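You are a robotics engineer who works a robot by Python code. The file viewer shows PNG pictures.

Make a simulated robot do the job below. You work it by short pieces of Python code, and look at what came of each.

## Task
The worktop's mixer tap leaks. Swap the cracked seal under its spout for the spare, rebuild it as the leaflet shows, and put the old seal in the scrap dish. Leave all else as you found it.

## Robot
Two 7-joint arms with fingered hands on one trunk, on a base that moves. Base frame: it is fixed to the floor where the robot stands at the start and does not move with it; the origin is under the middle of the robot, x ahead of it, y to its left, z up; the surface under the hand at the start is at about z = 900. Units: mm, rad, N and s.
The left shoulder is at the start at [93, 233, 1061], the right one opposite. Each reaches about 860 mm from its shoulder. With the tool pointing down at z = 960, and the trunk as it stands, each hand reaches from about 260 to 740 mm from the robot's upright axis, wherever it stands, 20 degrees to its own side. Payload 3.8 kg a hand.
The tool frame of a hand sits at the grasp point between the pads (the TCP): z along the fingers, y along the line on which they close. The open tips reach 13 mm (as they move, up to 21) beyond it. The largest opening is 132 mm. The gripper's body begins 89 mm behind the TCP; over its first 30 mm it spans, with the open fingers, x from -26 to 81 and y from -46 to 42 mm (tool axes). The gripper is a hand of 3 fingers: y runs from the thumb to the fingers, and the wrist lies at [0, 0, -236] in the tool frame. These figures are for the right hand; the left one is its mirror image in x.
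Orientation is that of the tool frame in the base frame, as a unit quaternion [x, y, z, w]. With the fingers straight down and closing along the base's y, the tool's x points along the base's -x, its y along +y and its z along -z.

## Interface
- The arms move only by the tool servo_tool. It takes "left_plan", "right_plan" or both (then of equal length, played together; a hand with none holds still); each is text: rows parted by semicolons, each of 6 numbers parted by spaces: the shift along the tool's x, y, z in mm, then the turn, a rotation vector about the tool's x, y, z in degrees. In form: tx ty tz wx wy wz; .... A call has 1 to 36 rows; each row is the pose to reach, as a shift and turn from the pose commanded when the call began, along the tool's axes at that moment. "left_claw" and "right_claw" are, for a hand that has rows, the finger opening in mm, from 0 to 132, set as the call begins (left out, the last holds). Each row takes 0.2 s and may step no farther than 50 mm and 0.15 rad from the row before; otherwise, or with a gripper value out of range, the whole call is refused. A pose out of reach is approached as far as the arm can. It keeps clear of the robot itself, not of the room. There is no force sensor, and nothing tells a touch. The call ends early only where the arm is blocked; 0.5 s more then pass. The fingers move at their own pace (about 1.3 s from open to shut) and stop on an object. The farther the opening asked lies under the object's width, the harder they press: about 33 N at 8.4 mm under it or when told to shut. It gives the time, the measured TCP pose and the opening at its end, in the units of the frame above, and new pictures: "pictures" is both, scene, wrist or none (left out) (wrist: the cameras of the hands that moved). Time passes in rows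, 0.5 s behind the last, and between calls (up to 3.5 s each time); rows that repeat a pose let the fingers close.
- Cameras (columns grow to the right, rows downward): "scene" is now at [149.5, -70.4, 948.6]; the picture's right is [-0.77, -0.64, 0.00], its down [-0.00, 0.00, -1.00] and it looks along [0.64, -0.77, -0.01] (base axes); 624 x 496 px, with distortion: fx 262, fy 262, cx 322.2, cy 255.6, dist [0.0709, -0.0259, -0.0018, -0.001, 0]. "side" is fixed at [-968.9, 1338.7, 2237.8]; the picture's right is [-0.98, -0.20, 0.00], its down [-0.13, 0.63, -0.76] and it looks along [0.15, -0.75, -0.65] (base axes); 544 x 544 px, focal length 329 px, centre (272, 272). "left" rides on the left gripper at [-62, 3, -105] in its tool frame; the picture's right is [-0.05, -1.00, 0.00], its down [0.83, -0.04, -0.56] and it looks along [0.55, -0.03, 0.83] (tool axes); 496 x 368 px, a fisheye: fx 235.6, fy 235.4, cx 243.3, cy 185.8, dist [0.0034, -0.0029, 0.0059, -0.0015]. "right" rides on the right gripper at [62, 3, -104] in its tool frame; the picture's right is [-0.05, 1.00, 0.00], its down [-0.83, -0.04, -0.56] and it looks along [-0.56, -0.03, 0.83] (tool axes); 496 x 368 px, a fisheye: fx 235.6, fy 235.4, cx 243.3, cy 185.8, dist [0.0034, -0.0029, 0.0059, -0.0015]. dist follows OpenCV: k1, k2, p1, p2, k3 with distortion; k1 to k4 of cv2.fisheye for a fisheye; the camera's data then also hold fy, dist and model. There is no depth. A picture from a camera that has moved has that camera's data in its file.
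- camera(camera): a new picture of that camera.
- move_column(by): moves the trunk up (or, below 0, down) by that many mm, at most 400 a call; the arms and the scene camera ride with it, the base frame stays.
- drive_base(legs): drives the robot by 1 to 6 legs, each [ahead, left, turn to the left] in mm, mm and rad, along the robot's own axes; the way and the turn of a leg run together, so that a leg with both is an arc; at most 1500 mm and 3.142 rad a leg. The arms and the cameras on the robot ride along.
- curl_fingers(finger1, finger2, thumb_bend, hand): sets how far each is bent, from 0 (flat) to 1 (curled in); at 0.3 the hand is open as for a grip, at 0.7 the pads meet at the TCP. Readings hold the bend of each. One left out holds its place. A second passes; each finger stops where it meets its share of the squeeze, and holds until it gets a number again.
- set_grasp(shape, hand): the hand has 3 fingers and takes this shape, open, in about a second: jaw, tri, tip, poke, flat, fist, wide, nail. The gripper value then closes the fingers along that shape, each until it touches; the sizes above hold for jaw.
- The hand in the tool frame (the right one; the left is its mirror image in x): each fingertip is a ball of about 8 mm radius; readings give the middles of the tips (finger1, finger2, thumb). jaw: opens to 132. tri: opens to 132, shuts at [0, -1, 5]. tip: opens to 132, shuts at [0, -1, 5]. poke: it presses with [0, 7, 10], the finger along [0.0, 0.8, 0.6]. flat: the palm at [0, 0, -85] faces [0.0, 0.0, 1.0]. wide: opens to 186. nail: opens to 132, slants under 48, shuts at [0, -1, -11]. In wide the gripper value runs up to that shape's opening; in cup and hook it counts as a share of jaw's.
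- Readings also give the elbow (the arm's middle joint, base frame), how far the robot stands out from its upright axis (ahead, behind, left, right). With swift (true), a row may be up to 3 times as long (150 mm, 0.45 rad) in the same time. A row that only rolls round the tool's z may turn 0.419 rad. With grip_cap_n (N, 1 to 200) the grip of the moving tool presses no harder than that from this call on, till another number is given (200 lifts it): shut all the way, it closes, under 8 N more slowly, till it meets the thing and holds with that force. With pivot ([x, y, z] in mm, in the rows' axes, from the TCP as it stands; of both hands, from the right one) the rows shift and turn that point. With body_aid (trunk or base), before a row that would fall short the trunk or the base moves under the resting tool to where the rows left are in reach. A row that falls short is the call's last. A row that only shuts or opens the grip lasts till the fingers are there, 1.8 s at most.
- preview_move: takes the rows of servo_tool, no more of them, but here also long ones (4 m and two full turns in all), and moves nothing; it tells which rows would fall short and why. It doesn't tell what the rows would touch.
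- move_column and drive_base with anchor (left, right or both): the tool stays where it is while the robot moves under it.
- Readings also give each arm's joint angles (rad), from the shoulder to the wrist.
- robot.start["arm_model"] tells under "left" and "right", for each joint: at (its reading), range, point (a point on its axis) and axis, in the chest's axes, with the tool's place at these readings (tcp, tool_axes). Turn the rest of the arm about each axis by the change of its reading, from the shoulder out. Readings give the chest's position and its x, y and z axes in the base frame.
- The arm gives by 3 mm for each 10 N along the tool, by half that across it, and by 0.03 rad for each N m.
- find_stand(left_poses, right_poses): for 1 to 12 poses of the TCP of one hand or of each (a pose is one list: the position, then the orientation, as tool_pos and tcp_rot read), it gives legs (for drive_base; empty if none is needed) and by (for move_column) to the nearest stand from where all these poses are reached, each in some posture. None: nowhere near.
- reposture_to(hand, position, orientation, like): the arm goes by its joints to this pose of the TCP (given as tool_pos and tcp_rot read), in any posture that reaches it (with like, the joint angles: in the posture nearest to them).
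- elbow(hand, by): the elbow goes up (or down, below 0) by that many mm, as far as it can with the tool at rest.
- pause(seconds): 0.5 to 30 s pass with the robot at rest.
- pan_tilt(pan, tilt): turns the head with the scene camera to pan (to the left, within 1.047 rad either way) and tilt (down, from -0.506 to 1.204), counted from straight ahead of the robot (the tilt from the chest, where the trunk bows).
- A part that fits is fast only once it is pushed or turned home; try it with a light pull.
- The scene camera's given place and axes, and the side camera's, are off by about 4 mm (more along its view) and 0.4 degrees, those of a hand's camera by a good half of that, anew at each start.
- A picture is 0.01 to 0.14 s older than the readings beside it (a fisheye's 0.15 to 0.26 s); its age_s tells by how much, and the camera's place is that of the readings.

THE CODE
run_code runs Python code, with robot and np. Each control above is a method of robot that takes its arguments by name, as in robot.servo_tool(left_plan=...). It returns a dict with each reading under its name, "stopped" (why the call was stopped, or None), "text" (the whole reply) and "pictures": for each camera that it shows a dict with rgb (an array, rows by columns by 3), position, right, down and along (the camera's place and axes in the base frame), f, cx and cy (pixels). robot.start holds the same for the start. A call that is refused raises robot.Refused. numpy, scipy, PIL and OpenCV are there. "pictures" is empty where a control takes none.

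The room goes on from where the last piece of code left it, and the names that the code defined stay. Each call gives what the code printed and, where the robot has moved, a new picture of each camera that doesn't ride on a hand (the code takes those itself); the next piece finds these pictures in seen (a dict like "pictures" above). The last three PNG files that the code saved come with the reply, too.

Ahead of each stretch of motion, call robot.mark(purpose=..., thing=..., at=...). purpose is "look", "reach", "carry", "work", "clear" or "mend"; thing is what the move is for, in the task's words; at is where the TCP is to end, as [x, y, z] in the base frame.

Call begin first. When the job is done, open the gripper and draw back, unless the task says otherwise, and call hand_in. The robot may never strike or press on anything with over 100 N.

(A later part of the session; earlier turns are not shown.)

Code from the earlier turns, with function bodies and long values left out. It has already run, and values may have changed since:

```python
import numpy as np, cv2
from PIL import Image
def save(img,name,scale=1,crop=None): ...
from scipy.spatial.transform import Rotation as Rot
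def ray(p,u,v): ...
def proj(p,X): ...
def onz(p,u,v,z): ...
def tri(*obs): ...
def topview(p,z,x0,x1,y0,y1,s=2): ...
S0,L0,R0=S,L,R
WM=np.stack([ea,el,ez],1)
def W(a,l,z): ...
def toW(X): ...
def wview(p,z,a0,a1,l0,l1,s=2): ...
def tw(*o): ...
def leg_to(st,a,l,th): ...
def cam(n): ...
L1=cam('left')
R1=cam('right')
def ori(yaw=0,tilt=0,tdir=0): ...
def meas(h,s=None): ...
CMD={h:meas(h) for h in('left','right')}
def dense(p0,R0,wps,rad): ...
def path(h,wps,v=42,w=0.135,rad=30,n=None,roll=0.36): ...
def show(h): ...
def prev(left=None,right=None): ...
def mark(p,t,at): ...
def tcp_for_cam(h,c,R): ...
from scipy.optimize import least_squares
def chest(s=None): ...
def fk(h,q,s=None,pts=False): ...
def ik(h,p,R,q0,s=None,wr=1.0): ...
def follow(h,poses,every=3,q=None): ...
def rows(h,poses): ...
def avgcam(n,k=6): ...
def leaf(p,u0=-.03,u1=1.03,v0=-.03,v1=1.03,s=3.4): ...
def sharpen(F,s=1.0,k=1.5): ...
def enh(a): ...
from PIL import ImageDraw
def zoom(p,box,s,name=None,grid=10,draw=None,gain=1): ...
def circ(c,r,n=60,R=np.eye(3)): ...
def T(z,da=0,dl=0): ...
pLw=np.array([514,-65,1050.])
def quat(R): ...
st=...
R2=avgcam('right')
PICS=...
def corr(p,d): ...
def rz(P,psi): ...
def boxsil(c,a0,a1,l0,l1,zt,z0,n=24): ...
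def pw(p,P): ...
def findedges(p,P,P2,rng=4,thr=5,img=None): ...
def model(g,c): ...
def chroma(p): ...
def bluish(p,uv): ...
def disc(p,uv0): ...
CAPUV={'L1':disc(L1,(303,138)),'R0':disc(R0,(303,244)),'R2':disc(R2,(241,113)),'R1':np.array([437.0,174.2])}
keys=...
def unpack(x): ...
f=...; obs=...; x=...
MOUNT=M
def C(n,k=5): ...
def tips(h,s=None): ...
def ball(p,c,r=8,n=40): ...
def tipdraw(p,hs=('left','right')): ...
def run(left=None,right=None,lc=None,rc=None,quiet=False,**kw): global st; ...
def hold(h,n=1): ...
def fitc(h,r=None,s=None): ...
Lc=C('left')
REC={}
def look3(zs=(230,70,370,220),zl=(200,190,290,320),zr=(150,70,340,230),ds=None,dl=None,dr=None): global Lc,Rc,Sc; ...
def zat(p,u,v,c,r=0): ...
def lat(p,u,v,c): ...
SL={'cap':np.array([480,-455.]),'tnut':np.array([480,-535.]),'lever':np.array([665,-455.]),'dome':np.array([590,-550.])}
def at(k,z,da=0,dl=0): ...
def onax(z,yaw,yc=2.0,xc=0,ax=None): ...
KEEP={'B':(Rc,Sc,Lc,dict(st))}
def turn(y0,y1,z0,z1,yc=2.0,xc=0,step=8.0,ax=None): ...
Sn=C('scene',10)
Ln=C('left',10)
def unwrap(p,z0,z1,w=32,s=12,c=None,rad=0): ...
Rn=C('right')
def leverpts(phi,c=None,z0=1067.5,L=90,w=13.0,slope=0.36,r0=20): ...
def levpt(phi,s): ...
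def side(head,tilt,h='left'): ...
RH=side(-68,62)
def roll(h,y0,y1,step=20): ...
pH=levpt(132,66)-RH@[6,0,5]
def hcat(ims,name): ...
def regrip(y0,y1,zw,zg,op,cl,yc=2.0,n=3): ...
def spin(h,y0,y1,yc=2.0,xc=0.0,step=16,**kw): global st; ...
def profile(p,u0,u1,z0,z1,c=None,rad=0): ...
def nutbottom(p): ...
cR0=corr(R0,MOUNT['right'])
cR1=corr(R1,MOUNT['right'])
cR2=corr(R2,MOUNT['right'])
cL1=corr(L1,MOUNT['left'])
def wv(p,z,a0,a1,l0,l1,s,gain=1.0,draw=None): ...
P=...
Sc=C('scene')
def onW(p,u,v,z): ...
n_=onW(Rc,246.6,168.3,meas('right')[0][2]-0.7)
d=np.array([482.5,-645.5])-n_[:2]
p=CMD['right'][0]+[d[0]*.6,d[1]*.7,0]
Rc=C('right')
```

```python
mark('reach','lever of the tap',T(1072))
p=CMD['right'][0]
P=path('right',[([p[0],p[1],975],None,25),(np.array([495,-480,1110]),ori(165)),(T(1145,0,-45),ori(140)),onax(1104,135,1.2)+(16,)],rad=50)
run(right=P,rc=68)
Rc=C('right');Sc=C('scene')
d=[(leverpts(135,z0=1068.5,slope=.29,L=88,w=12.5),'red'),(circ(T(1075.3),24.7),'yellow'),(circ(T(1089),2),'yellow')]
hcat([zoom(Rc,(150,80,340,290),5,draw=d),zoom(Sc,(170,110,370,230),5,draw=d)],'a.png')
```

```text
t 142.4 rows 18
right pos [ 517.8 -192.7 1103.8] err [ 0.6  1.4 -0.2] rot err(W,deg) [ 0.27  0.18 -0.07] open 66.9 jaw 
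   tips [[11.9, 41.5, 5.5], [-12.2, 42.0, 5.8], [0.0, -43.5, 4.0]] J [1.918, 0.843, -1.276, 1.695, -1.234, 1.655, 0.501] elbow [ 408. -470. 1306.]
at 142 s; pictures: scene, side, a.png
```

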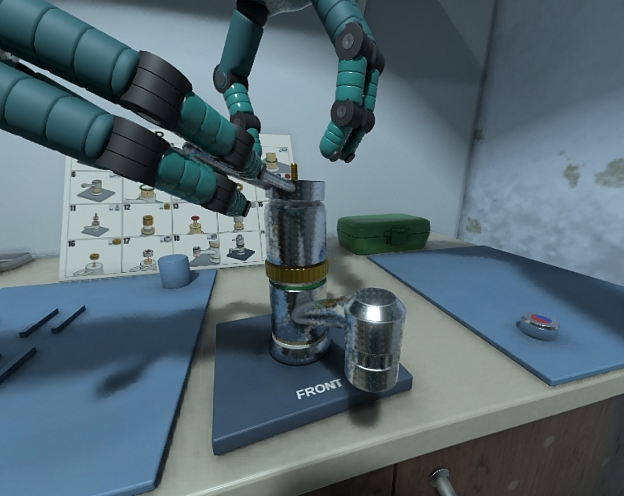

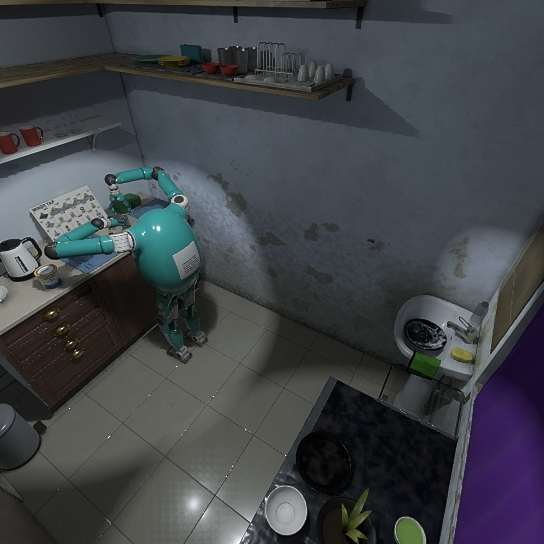

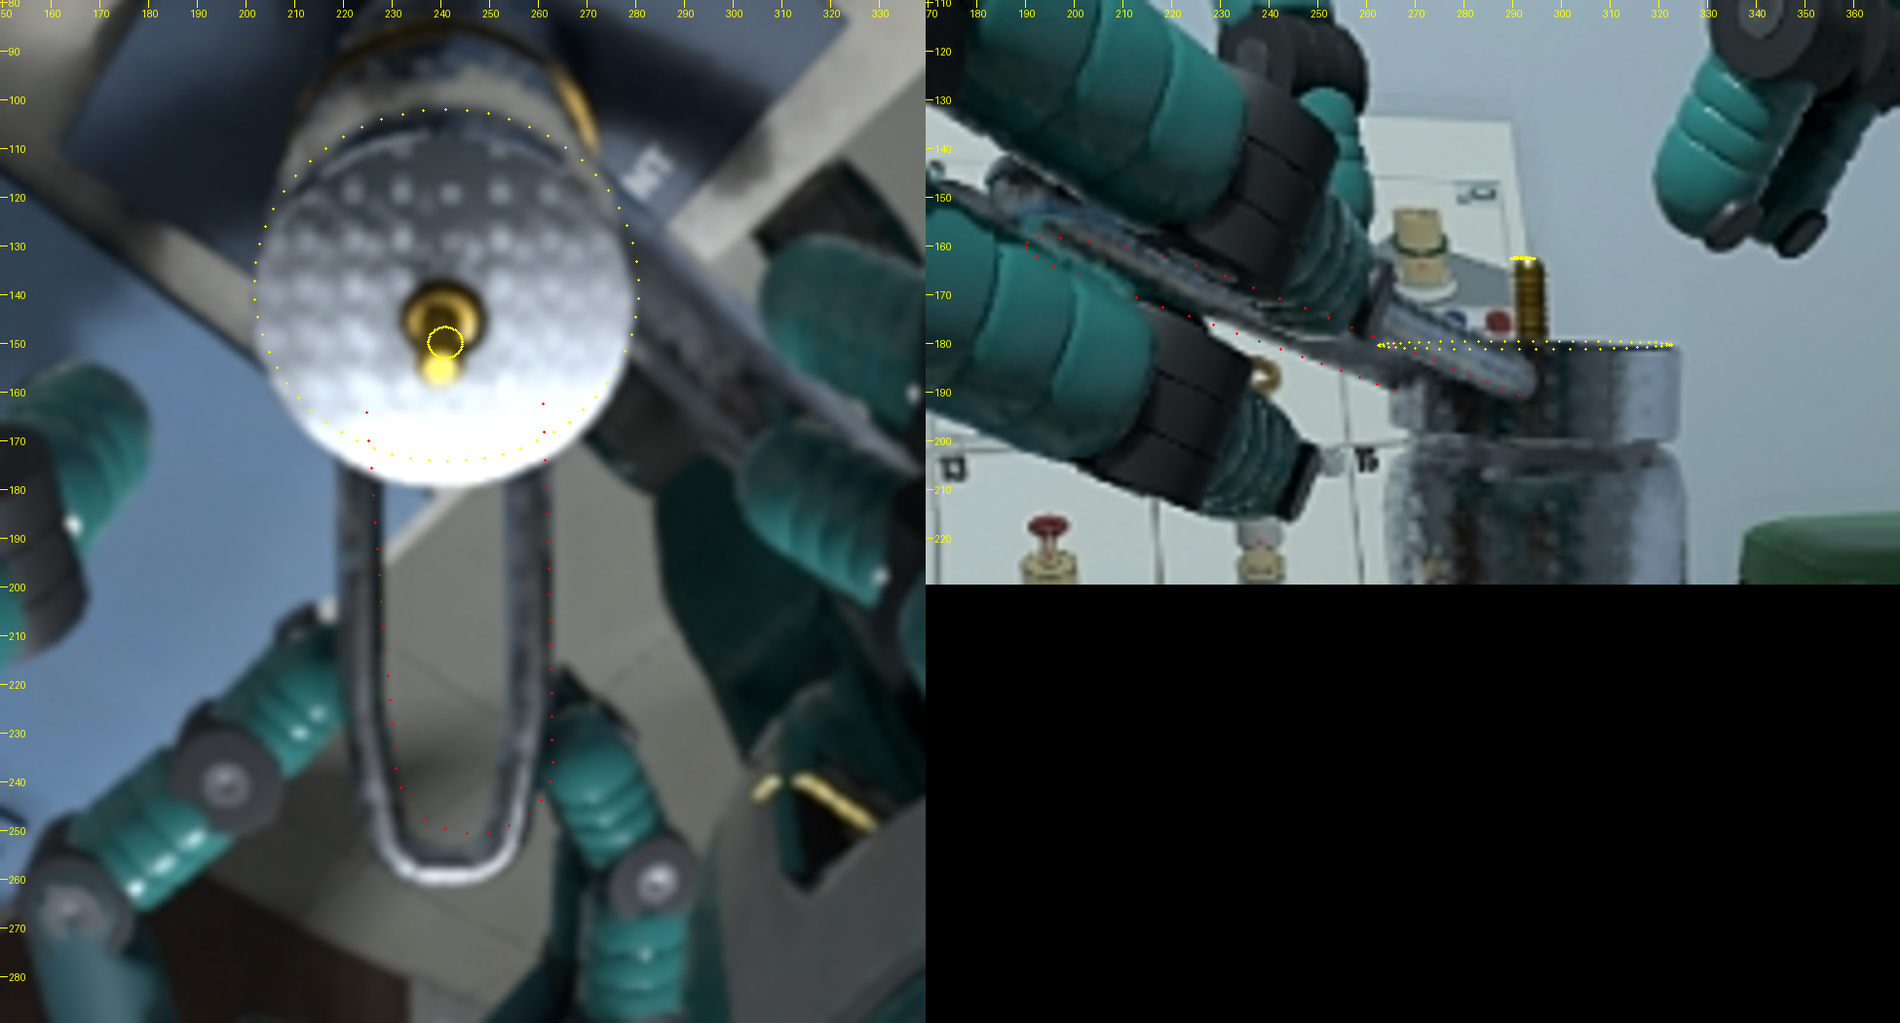

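```python
M0={k:v.copy() for k,v in MOUNT.items()}
def uncorr(p,d):
    B2=np.stack([p['right'],p['down'],p['along']],1); B=B2@Rot.from_rotvec(np.radians(d[3:6])).as_matrix().T; q=dict(p)
    q['position']=p['position']-B@d[:3]; q['right'],q['down'],q['along']=B.T; return q
# near features: (camera, raw picture, pixel, function giving the point)
rawR=lambda p:uncorr(p,M0['right'])
NEAR=[('right',rawR(KEEP['B'][0]),(249.6,152.6),lambda g:[g['ta'],g['tl'],g['cz']-4.6],.9),
      ('right',rawR(Rn),(245.8,151.3),lambda g:[g['ta'],g['tl'],g['cz']-4.6],.9),
      ('right',rawR(Rc),(240.3,145.2),lambda g:[g['ta'],g['tl']-.5,g['cz']-18],1.2)]
def toolcam(h):
    p=cam(h); t,R=meas(h); q=dict(p); Rb=WM@R
    q['position']=WM@(Rb.T@(p['position']-WM@t))
    for k in('right','down','along'): q[k]=WM@(Rb.T@p[k])
    return q
TC={h:toolcam(h) for h in('left','right')}; print({h:toW(TC[h]['position']) for h in TC})
NEAR+=[('right',TC['right'],(246.6,168.3),lambda g:[0,2.4,0.6],.6),('right',TC['right'],(246.0,172.0),lambda g:[0,2.0,-3.4],1.0)]
rawS=lambda p:uncorr(p,M0['scene']); rawL=lambda p:uncorr(p,M0['left'])
NEAR+=[('scene',rawS(Sn),(292.9,164.6),lambda g:[g['ta'],g['tl'],g['cz']-4.6],.6),('scene',rawS(KEEP['B'][1]),(292.6,161.8),lambda g:[g['ta'],g['tl'],g['cz']-4.6],.6),
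       ('left',rawL(KEEP['B'][2]),(239.5,240.7),lambda g:[g['ta'],g['tl'],g['cz']-4.6],.9),('left',rawL(Ln),(239.6,240.7),lambda g:[g['ta'],g['tl'],g['cz']-4.6],.9)]
def f2(x):
    g,M,PD=unpack(x); r=[f(x)]
    for cn,p,uv,fn,sg in NEAR: r.append((pw(corr(p,M[cn]),fn(g))-uv)/sg*2.0)
    return np.concatenate(r)
sol=least_squares(f2,x,loss='soft_l1',f_scale=1.5); g2,M2,_=unpack(sol.x)
print({k:round(float(g2[k]),2) for k in keys}); print(M2)
for cn,p,uv,fn,sg in NEAR: print(cn,pw(corr(p,M2[cn]),fn(g2))-uv)
```

```text
{'left': array([ -63.501,    3.22 , -105.564]), 'right': array([  61.081,    5.22 , -106.246])}
{'z0': 897.64, 'psi': 0.06, 'ppsi': 4.87, 'pa0': 440.85, 'pa1': 591.85, 'pl0': -277.21, 'pl1': -115.6, 'pz': 909.71, 'la0': 419.14, 'la1': 807.28, 'll0': -89.09, 'll1': 219.72, 'mz': 903.69, 'ra0': 419.75, 'ra1': 798.95, 'rl0': -710.05, 'rl1': -400.63, 'ta': 515.38, 'tl': -195.14, 'cz': 1090.48}
{'scene': array([ 2.037,  3.932, -0.519, -0.356, -0.168,  0.188]), 'left': array([ 2.748, -4.008, -0.948, -0.14 ,  0.016,  0.409]), 'right': array([-0.238,  0.426,  1.748, -0.221,  0.005,  0.04 ])}
right [-0.512  0.463]
right [2.052 0.301]
right [ 5.833 -2.073]
right [-2.378 -0.319]
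right [-2.537 -0.047]
scene [-0.232 -0.301]
scene [0.114 0.259]
left [ 0.33  -0.326]
left [-0.157 -1.103]
at 142 s; pictures: none, as the robot has not moved
```

```python
def toolcam(h):
    r=robot.camera(camera=h); p=r['pictures'][h]; t,R=meas(h,r if h+'_tool_pos' in r else st); q=dict(p); Rb=WM@R
    print(h,t,meas(h)[0])
    q['position']=WM@(Rb.T@(p['position']-WM@t))
    for k in('right','down','along'): q[k]=WM@(Rb.T@p[k])
    return q
TC={h:toolcam(h) for h in('left','right')}; print({h:toW(TC[h]['position']) for h in TC})
for i in(3,4): NEAR[i]=('right',TC['right'])+NEAR[i][2:]
def f3(x):
    g,M,PD=unpack(x); return np.r_[f2(x),(g['z0']-900.2)*4,(g['z0']-900.2)*4,(g['z0']-900.2)*4,(g['cz']-1093.3)*3,(g['cz']-1093.3)*3]
sol=least_squares(f3,x,loss='soft_l1',f_scale=1.5); g2,M2,PD2=unpack(sol.x)
print({k:round(float(g2[k]),2) for k in keys}); print(M2)
for cn,p,uv,fn,sg in NEAR: print(cn,pw(corr(p,M2[cn]),fn(g2))-uv)
print({k:np.round(PD2[k],2) for k in('R0','R1','R2')})
```

```text
left [ 468.305 -140.695 1079.5  ] [ 468.305 -140.695 1079.5  ]
right [ 517.781 -192.743 1103.8  ] [ 517.781 -192.743 1103.8  ]
{'left': array([ -63.501,    3.22 , -105.564]), 'right': array([  61.081,    5.22 , -106.246])}
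{'z0': 900.17, 'psi': 0.13, 'ppsi': 4.96, 'pa0': 440.34, 'pa1': 591.29, 'pl0': -276.83, 'pl1': -115.28, 'pz': 912.21, 'la0': 418.49, 'la1': 807.05, 'll0': -88.81, 'll1': 219.83, 'mz': 906.2, 'ra0': 419.21, 'ra1': 798.14, 'rl0': -709.17, 'rl1': -400.19, 'ta': 514.69, 'tl': -195.08, 'cz': 1093.06}
{'scene': array([ 2.345,  1.553, -1.469, -0.349, -0.238,  0.2  ]), 'left': array([ 1.895, -1.564, -2.01 , -0.11 ,  0.068,  0.367]), 'right': array([-0.129,  0.845,  0.07 , -0.279,  0.018, -0.009])}
right [-0.475  0.782]
right [1.305 0.733]
right [ 6.404 -0.102]
right [-2.639 -1.125]
right [-2.797 -0.926]
scene [-0.209 -0.283]
scene [0.136 0.272]
left [ 0.158 -0.278]
left [-0.328 -1.054]
{'R0': array([ 1.02, -0.13, -0.72,  0.11,  0.04,  0.07]), 'R1': array([ 0.53,  0.45,  0.17, -0.09,  0.44, -0.13]), 'R2': array([ 0.65,  2.34,  0.3 , -0.24, -0.  ,  0.03])}
at 142 s; pictures: none, as the robot has not moved
```

```python
def nomcam(h):
    p=robot.start['pictures'][h]; Rb=Rot.from_quat(robot.start[h+'_tcp_rot']).as_matrix(); q=dict(p)
    q['position']=WM@np.array([62.3 if h=='right' else -62.2,3.0,-104.3])
    for k in('right','down','along'): q[k]=WM@((Rb.T@p[k])*.5+toW(TC[h][k])*.5)
    return q
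NC={h:nomcam(h) for h in('left','right')}
for i in(3,4): NEAR[i]=('right',NC['right'])+NEAR[i][2:]
def f4(x):
    g,M,PD=unpack(x); r=[]
    for k,(cn,p) in PICS.items():
        pc=corr(p,M[cn]+PD[k]); P,_=model(g,toW(p['position'])); uv,n,ok=obs[k]
        r.append(((pw(pc,P[ok])-uv[ok])*n[ok]).sum(1)/2.5)
        if k in CAPUV: r.append((pw(pc,[g['ta'],g['tl'],g['cz']])-CAPUV[k])/0.4)
        r.append(PD[k]/([.4,.4,.4,.06,.06,.06] if cn=='scene' else [1,1,1,.14,.14,.14]))
    for c in M: r.append(M[c]/(np.array([4,4,6,.4,.4,.4]) if c=='scene' else np.array([2.2,2.2,3,.25,.25,.25])))
    for i,(cn,p,uv,fn,sg) in enumerate(NEAR): r.append((pw(corr(p,M[cn]),fn(g))-uv)/(sg if(cn=='scene' or i in(3,4)) else 2.0 if cn=='right' else 1.2))
    r.append([(g['z0']-900.2)/.4])
    return np.concatenate(r)
sol=least_squares(f4,x,loss='soft_l1',f_scale=1.5); g2,M2,PD2=unpack(sol.x)
print({k:round(float(g2[k]),2) for k in keys}); print(M2)
for cn,p,uv,fn,sg in NEAR: print(cn,pw(corr(p,M2[cn]),fn(g2))-uv)
```

```text
{'z0': 900.25, 'psi': 0.17, 'ppsi': 5.04, 'pa0': 441.81, 'pa1': 592.31, 'pl0': -276.71, 'pl1': -115.46, 'pz': 912.69, 'la0': 419.97, 'la1': 808.42, 'll0': -88.85, 'll1': 218.85, 'mz': 906.49, 'ra0': 420.65, 'ra1': 799.26, 'rl0': -708.58, 'rl1': -400.01, 'ta': 515.9, 'tl': -195.04, 'cz': 1092.9}
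{'scene': array([ 1.973,  1.591, -0.17 , -0.314, -0.224,  0.177]), 'left': array([ 2.03 , -1.439, -1.385, -0.103,  0.2  ,  0.303]), 'right': array([ 0.631,  2.199,  0.395, -0.236,  0.105, -0.033])}
right [-2.25   0.334]
right [ 0.834 -0.062]
right [ 3.379 -3.37 ]
right [-0.134 -0.078]
right [-0.219  0.195]
scene [-0.244 -0.468]
scene [0.101 0.085]
left [ 0.578 -0.337]
left [ 0.09  -1.114]
at 142 s; pictures: none, as the robot has not moved
```

```python
MOUNT=M2; G=g2; AX=np.array([516.1,-195.1]); NCc={h:corr(NC[h],MOUNT[h]) for h in NC}
def toolpic(h,p):
    q=dict(NCc[h]); q['rgb']=p['rgb']; return q
run(right=path('right',[onax(1072.3,134,1.2)],v=11),quiet=True)
run(right=hold('right',4),rc=38)
mark('clear','lever of the tap',pLw)
run(left=hold('left',1),lc=70,quiet=True)
RW=side(-88,50); pW=np.array([512,-62,1062.])
run(left=path('left',[(pH-RH[:,2]*50,RH,20),(pW,RW)],rad=25),lc=100)
show('right')
look3(zs=(220,110,370,230),zl=(180,150,300,300),zr=(150,80,340,290))
REC['lever_pick']=dict(cmd=CMD['right'],R=Rc,S=Sc,L=Lc,tips=st['right_fingertips'])
```

```text
t 145.3 rows 4
right pos [ 516.2 -193.2 1072.1] err [-0.8  1.  -0.2] rot err(W,deg) [0.27 0.17 0.01] open 42.9 jaw 
   tips [[11.7, 29.0, 5.0], [-12.0, 28.5, 5.0], [0.4, -29.3, 3.6]] J [1.869, 0.843, -1.3, 1.737, -1.281, 1.604, 0.534] elbow [ 409. -474. 1290.]
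t 148.3 rows 7
left pos [ 513.5  -63.3 1060.5] err [ 1.5 -1.3 -1.5] rot err(W,deg) [-0.28 -0.1  -0.06] open 97.6 jaw 
   tips [[-11.7, 58.2, 5.1], [12.2, 56.9, 5.3], [-0.3, -58.2, 3.6]] J [1.368, 1.278, -1.094, 1.99, -0.97, 0.836, 0.843] elbow [ 327.  358. 1212.]
right pos [ 516.2 -193.3 1072.1] err [-0.8  0.9 -0.2] rot err(W,deg) [ 0.11 -0.03  0.01] open 41.9 jaw 
   tips [[11.7, 29.0, 5.0], [-11.5, 29.3, 5.0], [0.3, -28.5, 4.7]] J [1.869, 0.843, -1.3, 1.738, -1.281, 1.604, 0.534] elbow [ 409. -474. 1290.]
at 148 s; pictures: scene, side, a.png, b.png
```

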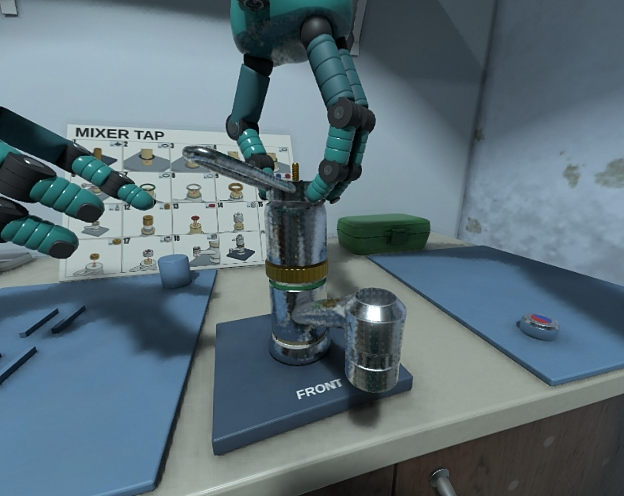

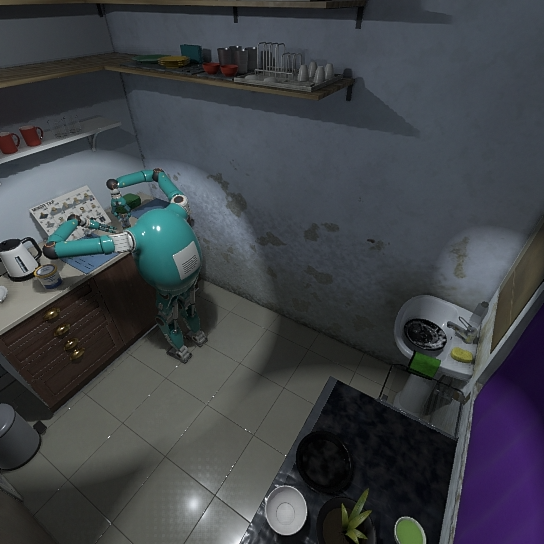

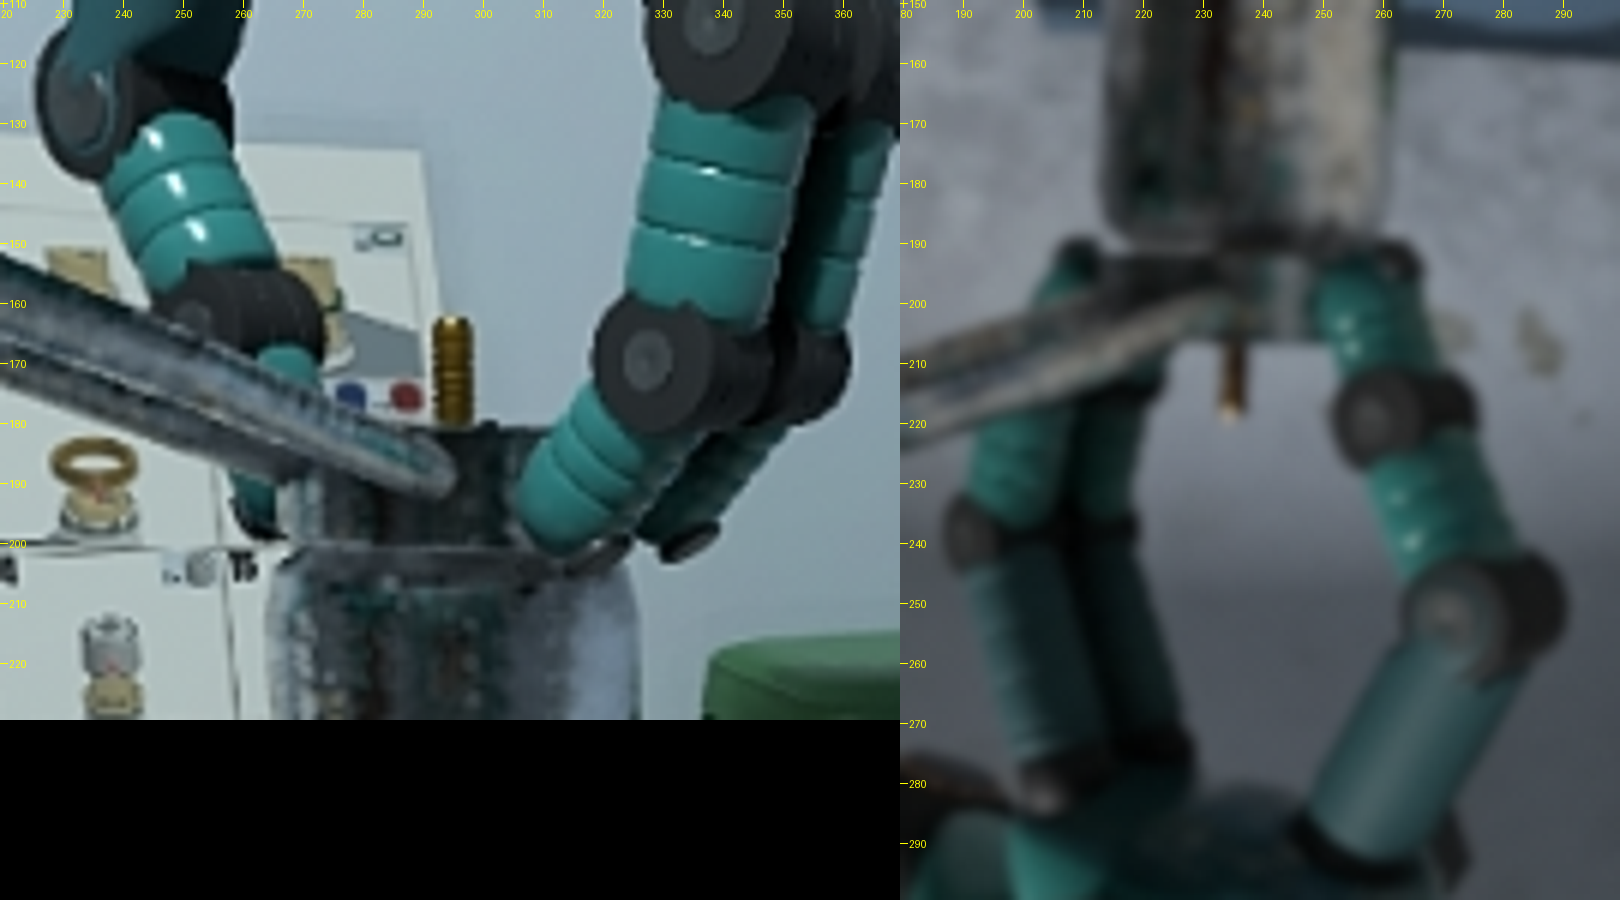

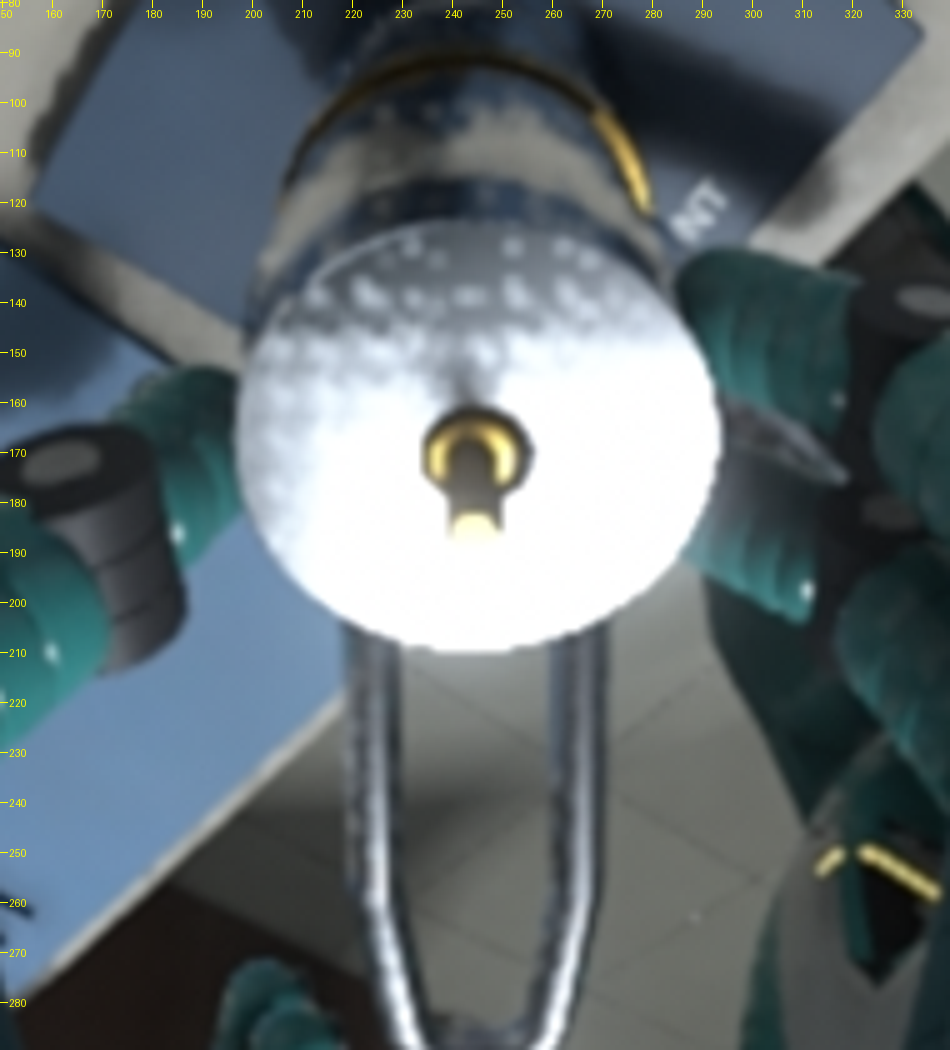

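```python
mark('carry','lever of the tap',T(1118))
run(right=path('right',[onax(1084,134,1.2)+(3.5,),onax(1118,134,1.2)+(9,)]))
look3(zs=(220,90,370,230),zl=(180,150,300,300),zr=(150,80,340,290))
unwrap(Sc,1045,1125).save('c.png')
```

```text
t 150.4 rows 9
right pos [ 515.6 -195.3 1118.4] err [-1.3 -1.   0.4] rot err(W,deg) [0.14 0.09 0.01] open 41.9 jaw 
   tips [[11.7, 29.0, 5.0], [-11.5, 29.3, 5.0], [0.3, -28.5, 4.7]] J [1.943, 0.848, -1.278, 1.677, -1.21, 1.669, 0.504] elbow [ 400. -469. 1312.]
at 150 s; pictures: scene, side, a.png, b.png, c.png
```

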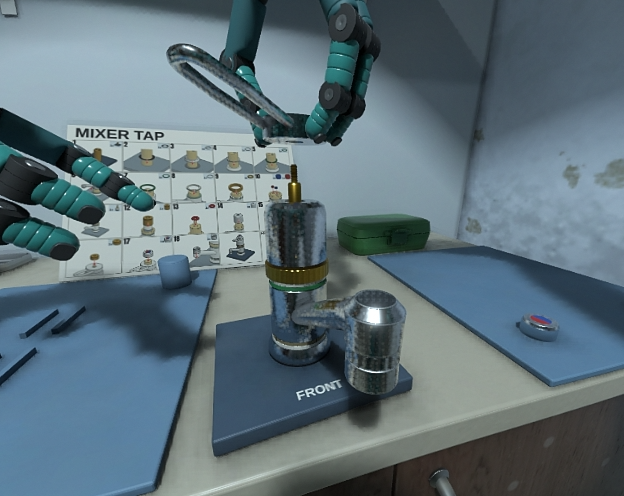

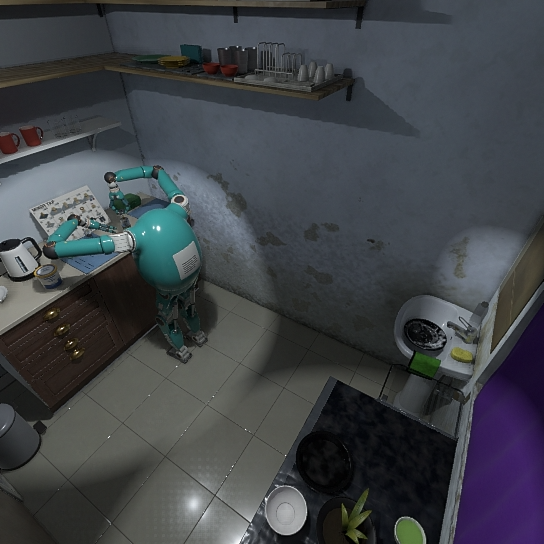

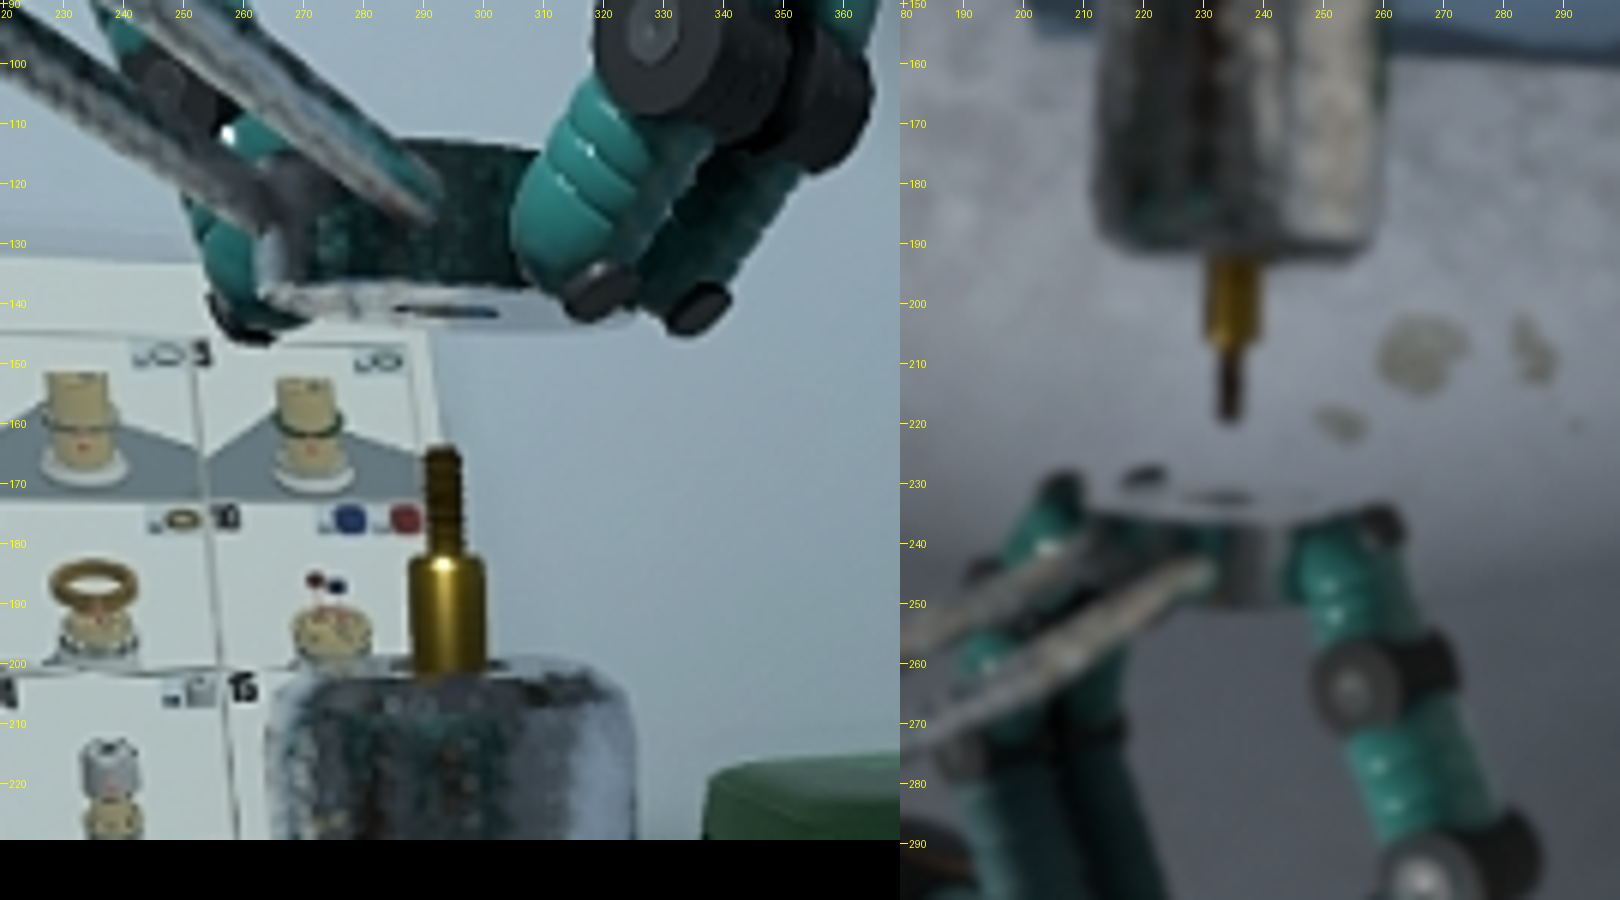

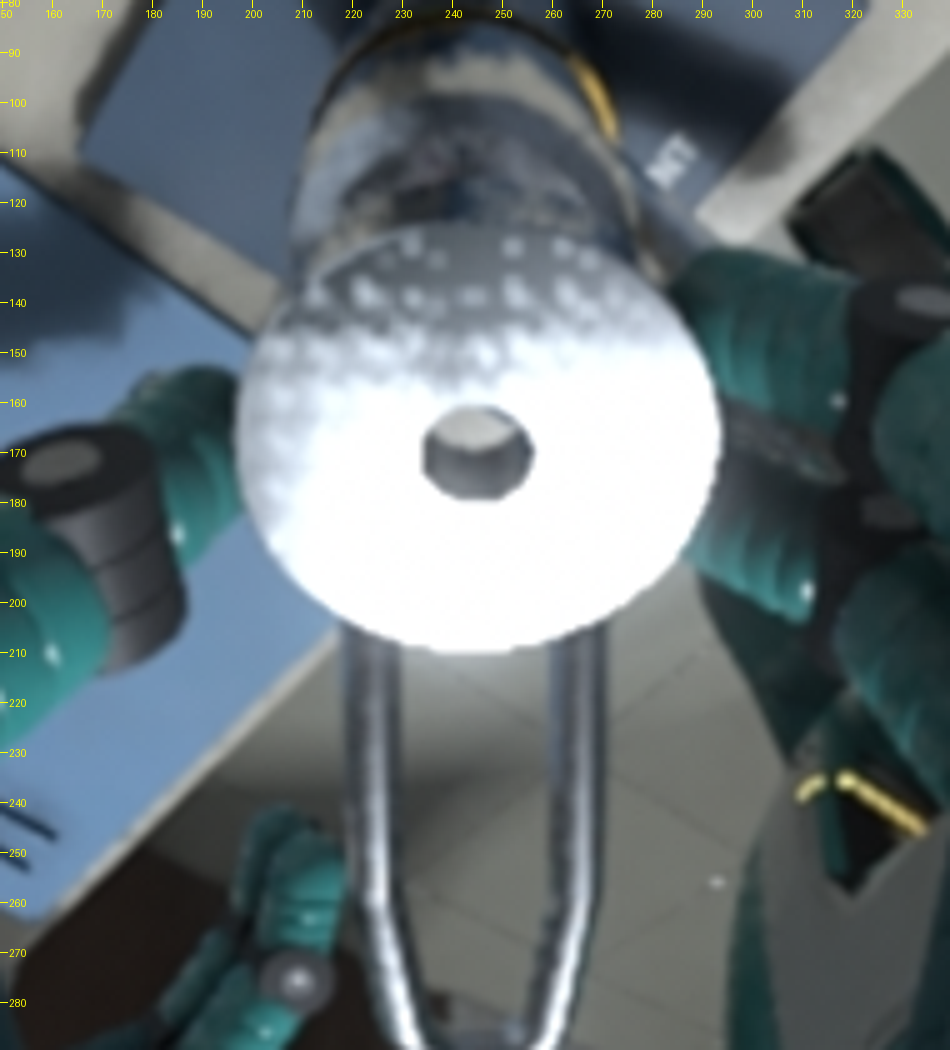

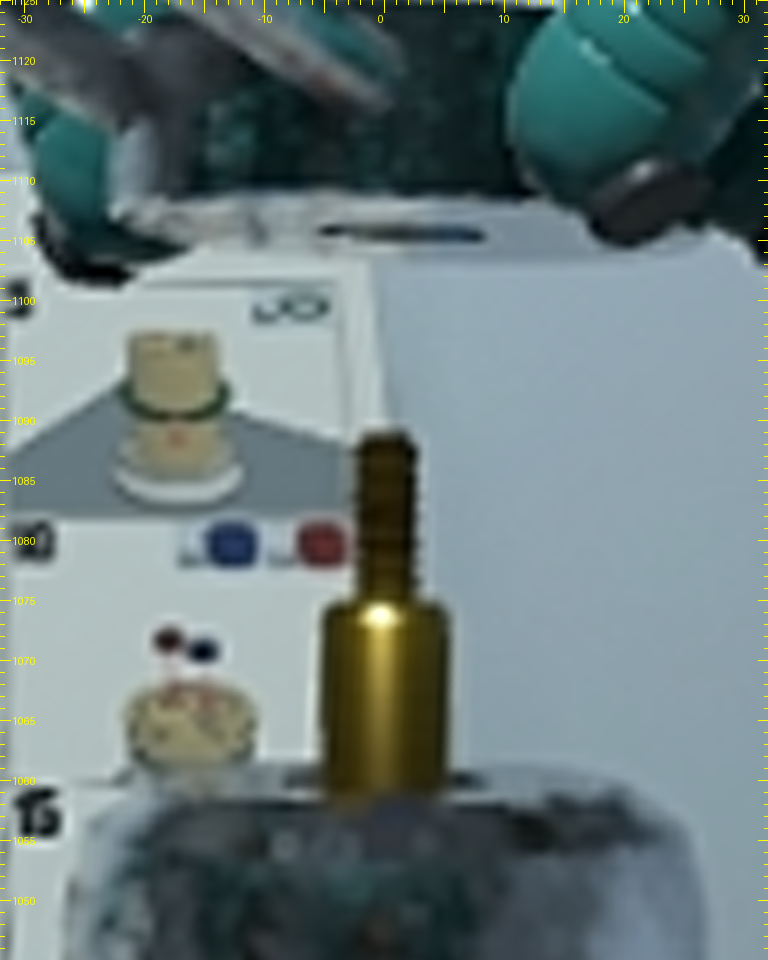

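```python
REC['lever_free']=dict(cmd=CMD['right'],R=Rc,S=Sc,L=Lc)
SL['lever']=np.array([650,-500.]); SL['dome']=np.array([565,-575.])
mark('carry','lever of the tap',at('lever',922))
P=path('right',[(T(1130,30,-120),None),(at('lever',1020),None),onax(936,134,1.2,ax=SL['lever'])+(30,),onax(921.6,134,1.2,ax=SL['lever'])+(6,)],rad=60)
prev(right=P)
run(right=P)
mark('clear','lever of the tap',at('lever',970))
run(right=hold('right',2),rc=70)
Rc=C('right'); REC['lever_down']=dict(cmd=CMD['right'],R=Rc)
zoom(Rc,(150,80,340,290),4,'a.png')
mark('reach','dome cover of the tap',T(1050))
P=path('right',[(at('lever',985),None,25),(np.array([580,-400,1110]),ori(155)),(T(1135,5,-45),ori(175)),onax(1104,180,1.2)+(16,)],rad=50)
run(right=P,rc=74)
```

```text
15 rows: every row is in reach
right fingertips at the last pose, as now bent (base frame): [[415.0, -717.0, 917.0], [405.0, -695.0, 917.0], [463.0, -683.0, 918.0]]
t 153.7 rows 15
right pos [ 650.6 -499.4  921.3] err [-0.3 -0.2 -0.3] rot err(W,deg) [ 0.11 -0.03  0.01] open 41.9 jaw 
   tips [[11.7, 29.0, 5.0], [-12.1, 27.8, 5.2], [0.3, -28.5, 4.7]] J [1.456, 1.103, -1.36, 1.168, -1.459, 1.422, -0.405] elbow [ 363. -576. 1202.]
t 155.4 rows 2
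right pos [ 649.  -499.8  921.8] err [-1.9 -0.6  0.2] rot err(W,deg) [ 0.08  0.34 -0.09] open 75.2 jaw 
   tips [[11.6, 49.1, 5.1], [-12.1, 48.4, 5.2], [-0.8, -43.9, 4.5]] J [1.456, 1.103, -1.361, 1.168, -1.459, 1.424, -0.405] elbow [ 363. -576. 1202.]
t 158.8 rows 15
right pos [ 517.2 -193.7 1105. ] err [1.1 0.2 1. ] rot err(W,deg) [ 0.04 -0.23 -0.05] open 73.4 jaw 
   tips [[12.0, 45.4, 5.2], [-12.1, 44.8, 4.9], [0.3, -46.3, 4.4]] J [1.883, 0.838, -1.227, 1.702, -1.264, 1.688, -0.272] elbow [ 408. -470. 1296.]
at 159 s; pictures: scene, side, a.png
```

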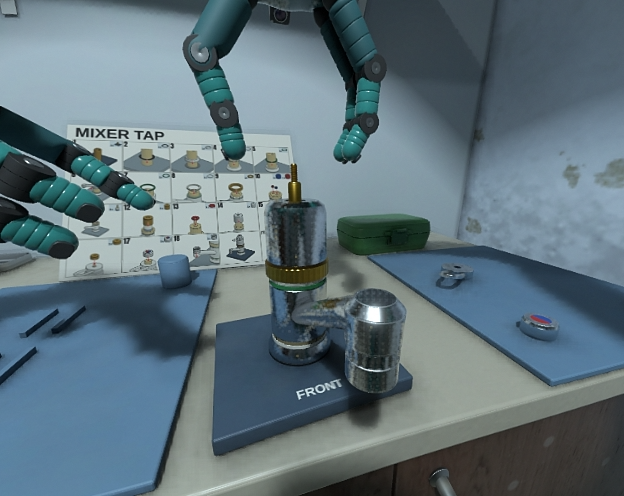

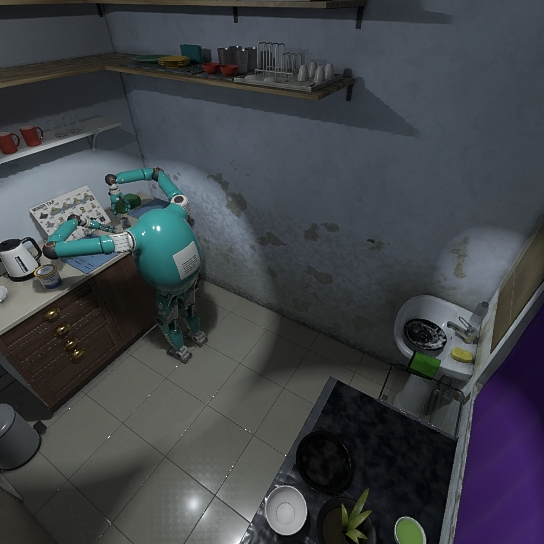

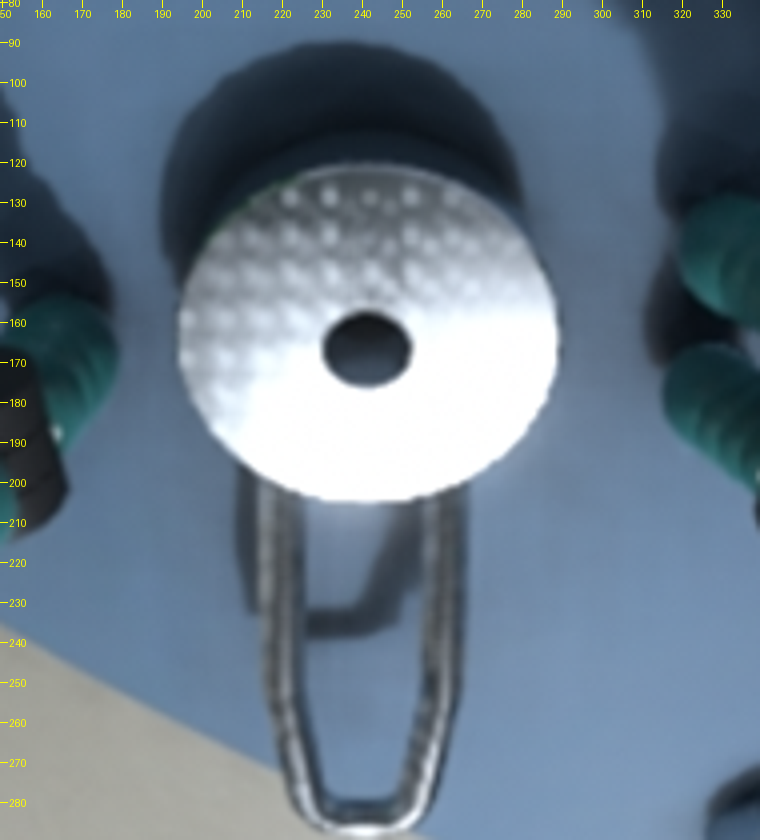

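```python
run(right=path('right',[onax(1042,180,1.2)],v=14),quiet=True)
run(right=hold('right',4),rc=41)
S_a=C('scene'); REC['dome_pick']=dict(cmd=CMD['right'],R=C('right'),S=S_a,L=C('left'))
mark('carry','dome cover of the tap',T(1140))
run(right=path('right',[onax(1048,180,1.2)],v=2.5))
Sc=C('scene')
hcat([unwrap(S_a,975,1095,w=45,s=10),unwrap(Sc,975,1095,w=45,s=10)],'b.png')
```

```text
t 162.2 rows 4
right pos [ 516.3 -194.4 1042.2] err [ 0.2 -0.5  0.2] rot err(W,deg) [ 0.04 -0.23 -0.05] open 47.1 jaw 
   tips [[11.9, 29.9, 4.7], [-12.4, 30.3, 4.2], [0.4, -32.3, 2.6]] J [1.782, 0.827, -1.274, 1.773, -1.363, 1.592, -0.239] elbow [ 416. -477. 1266.]
t 163.1 rows 4
right pos [ 517.5 -193.8 1048.3] err [1.4 0.1 0.3] rot err(W,deg) [ 0.17 -0.32 -0.17] open 47.1 jaw 
   tips [[11.9, 29.9, 4.7], [-12.4, 30.3, 4.2], [0.2, -32.2, 3.5]] J [1.792, 0.827, -1.269, 1.766, -1.354, 1.6, -0.243] elbow [ 415. -478. 1268.]
at 163 s; pictures: scene, side, b.png
```

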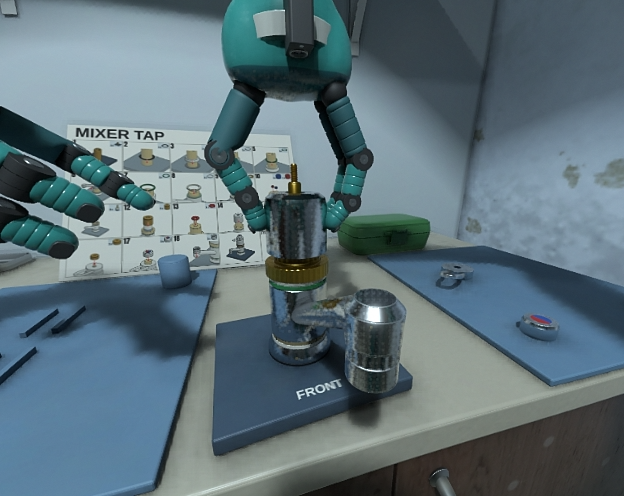

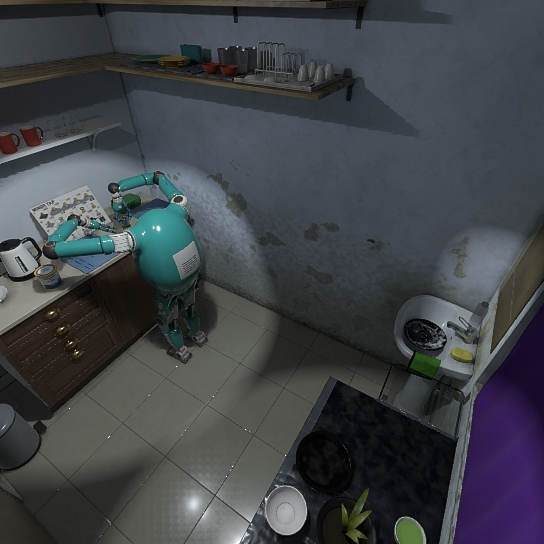

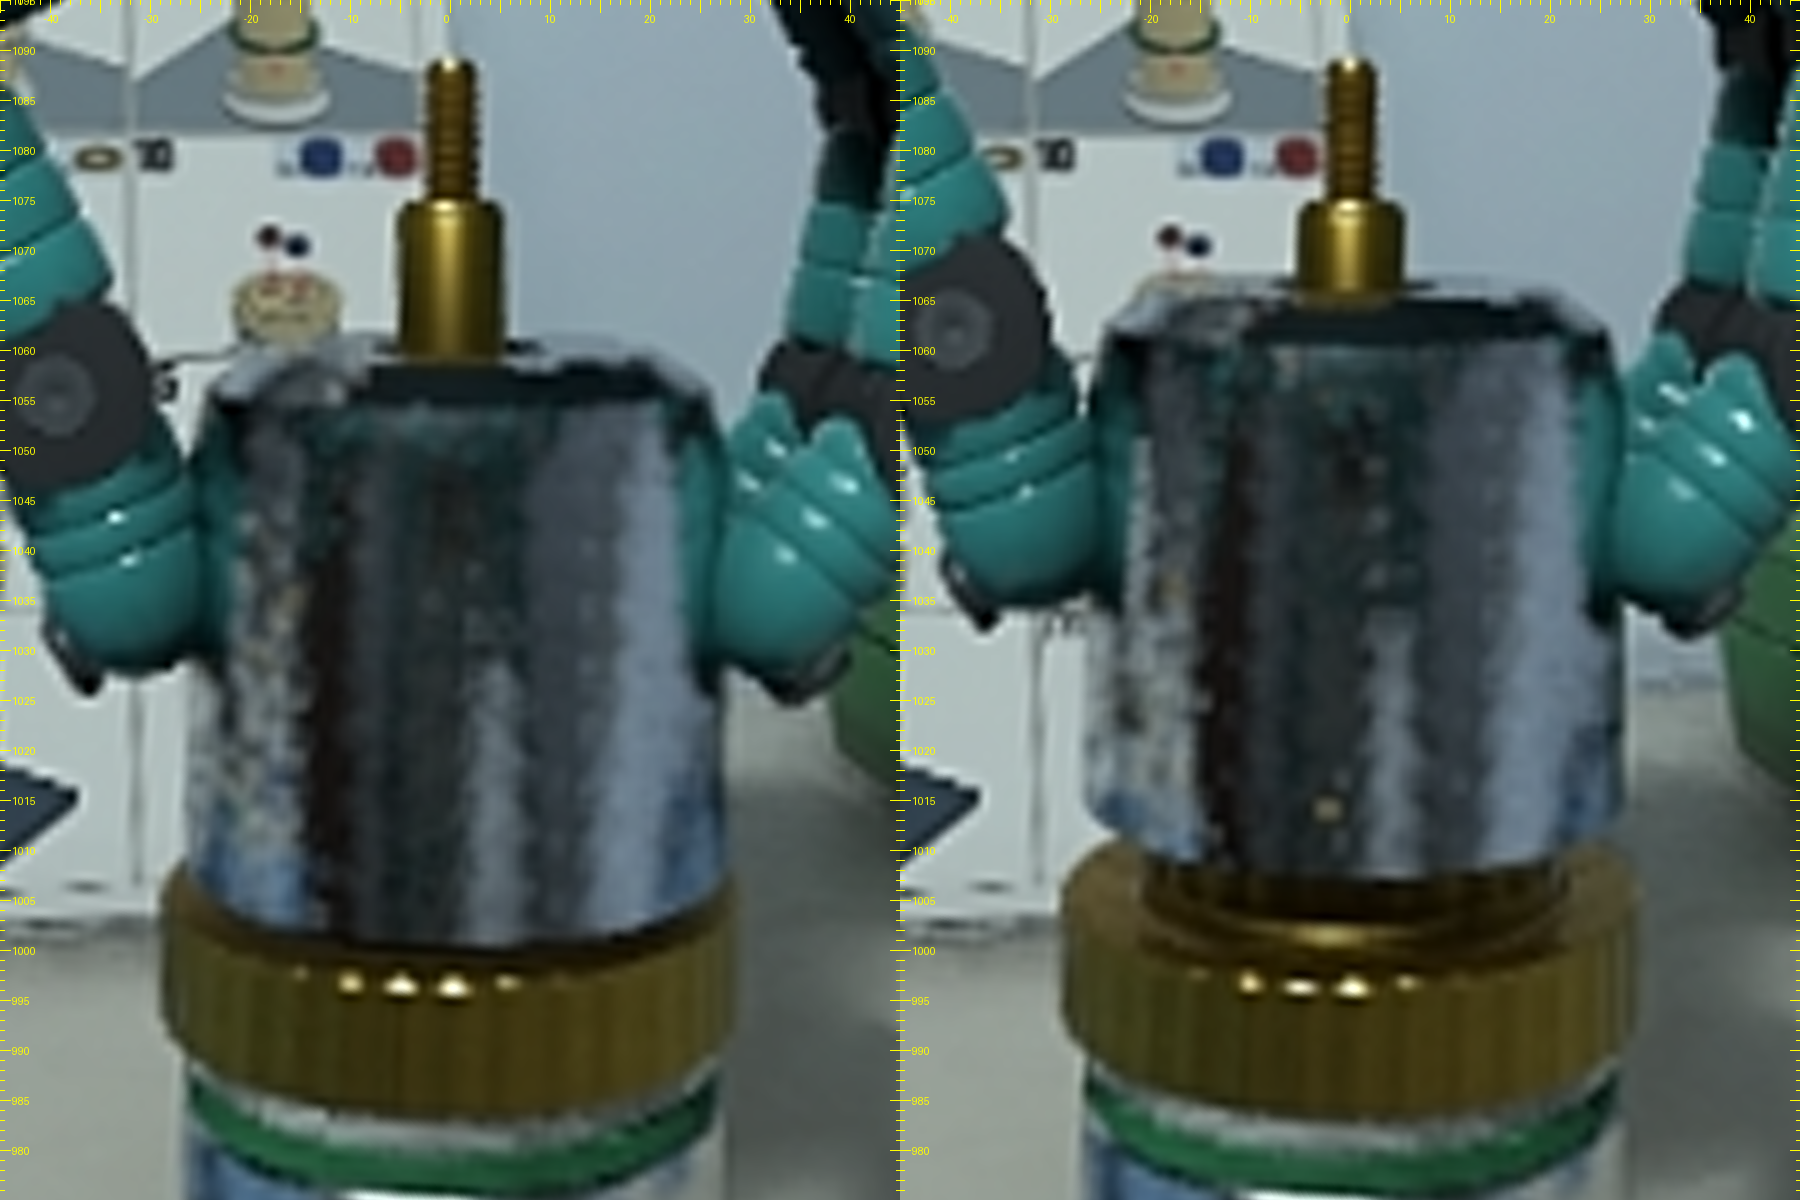

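```python
run(right=path('right',[onax(1140,180,1.2)],v=12))
Sc=C('scene');Lc=C('left');Rc=C('right'); REC['dome_free']=dict(cmd=CMD['right'],R=Rc,S=Sc,L=Lc)
hcat([unwrap(Sc,965,1125,w=40,s=10),unwrap(Lc,965,1125,w=40,s=10)],'b.png')
```

```text
t 165.3 rows 9
right pos [ 515.8 -194.4 1140. ] err [-0.3 -0.5  0. ] rot err(W,deg) [ 0.15 -0.21 -0.05] open 47.1 jaw 
   tips [[11.9, 29.9, 4.7], [-12.4, 30.3, 4.2], [0.2, -32.2, 3.5]] J [1.946, 0.84, -1.204, 1.651, -1.211, 1.742, -0.29] elbow [ 408. -466. 1313.]
at 165 s; pictures: scene, side, b.png
```

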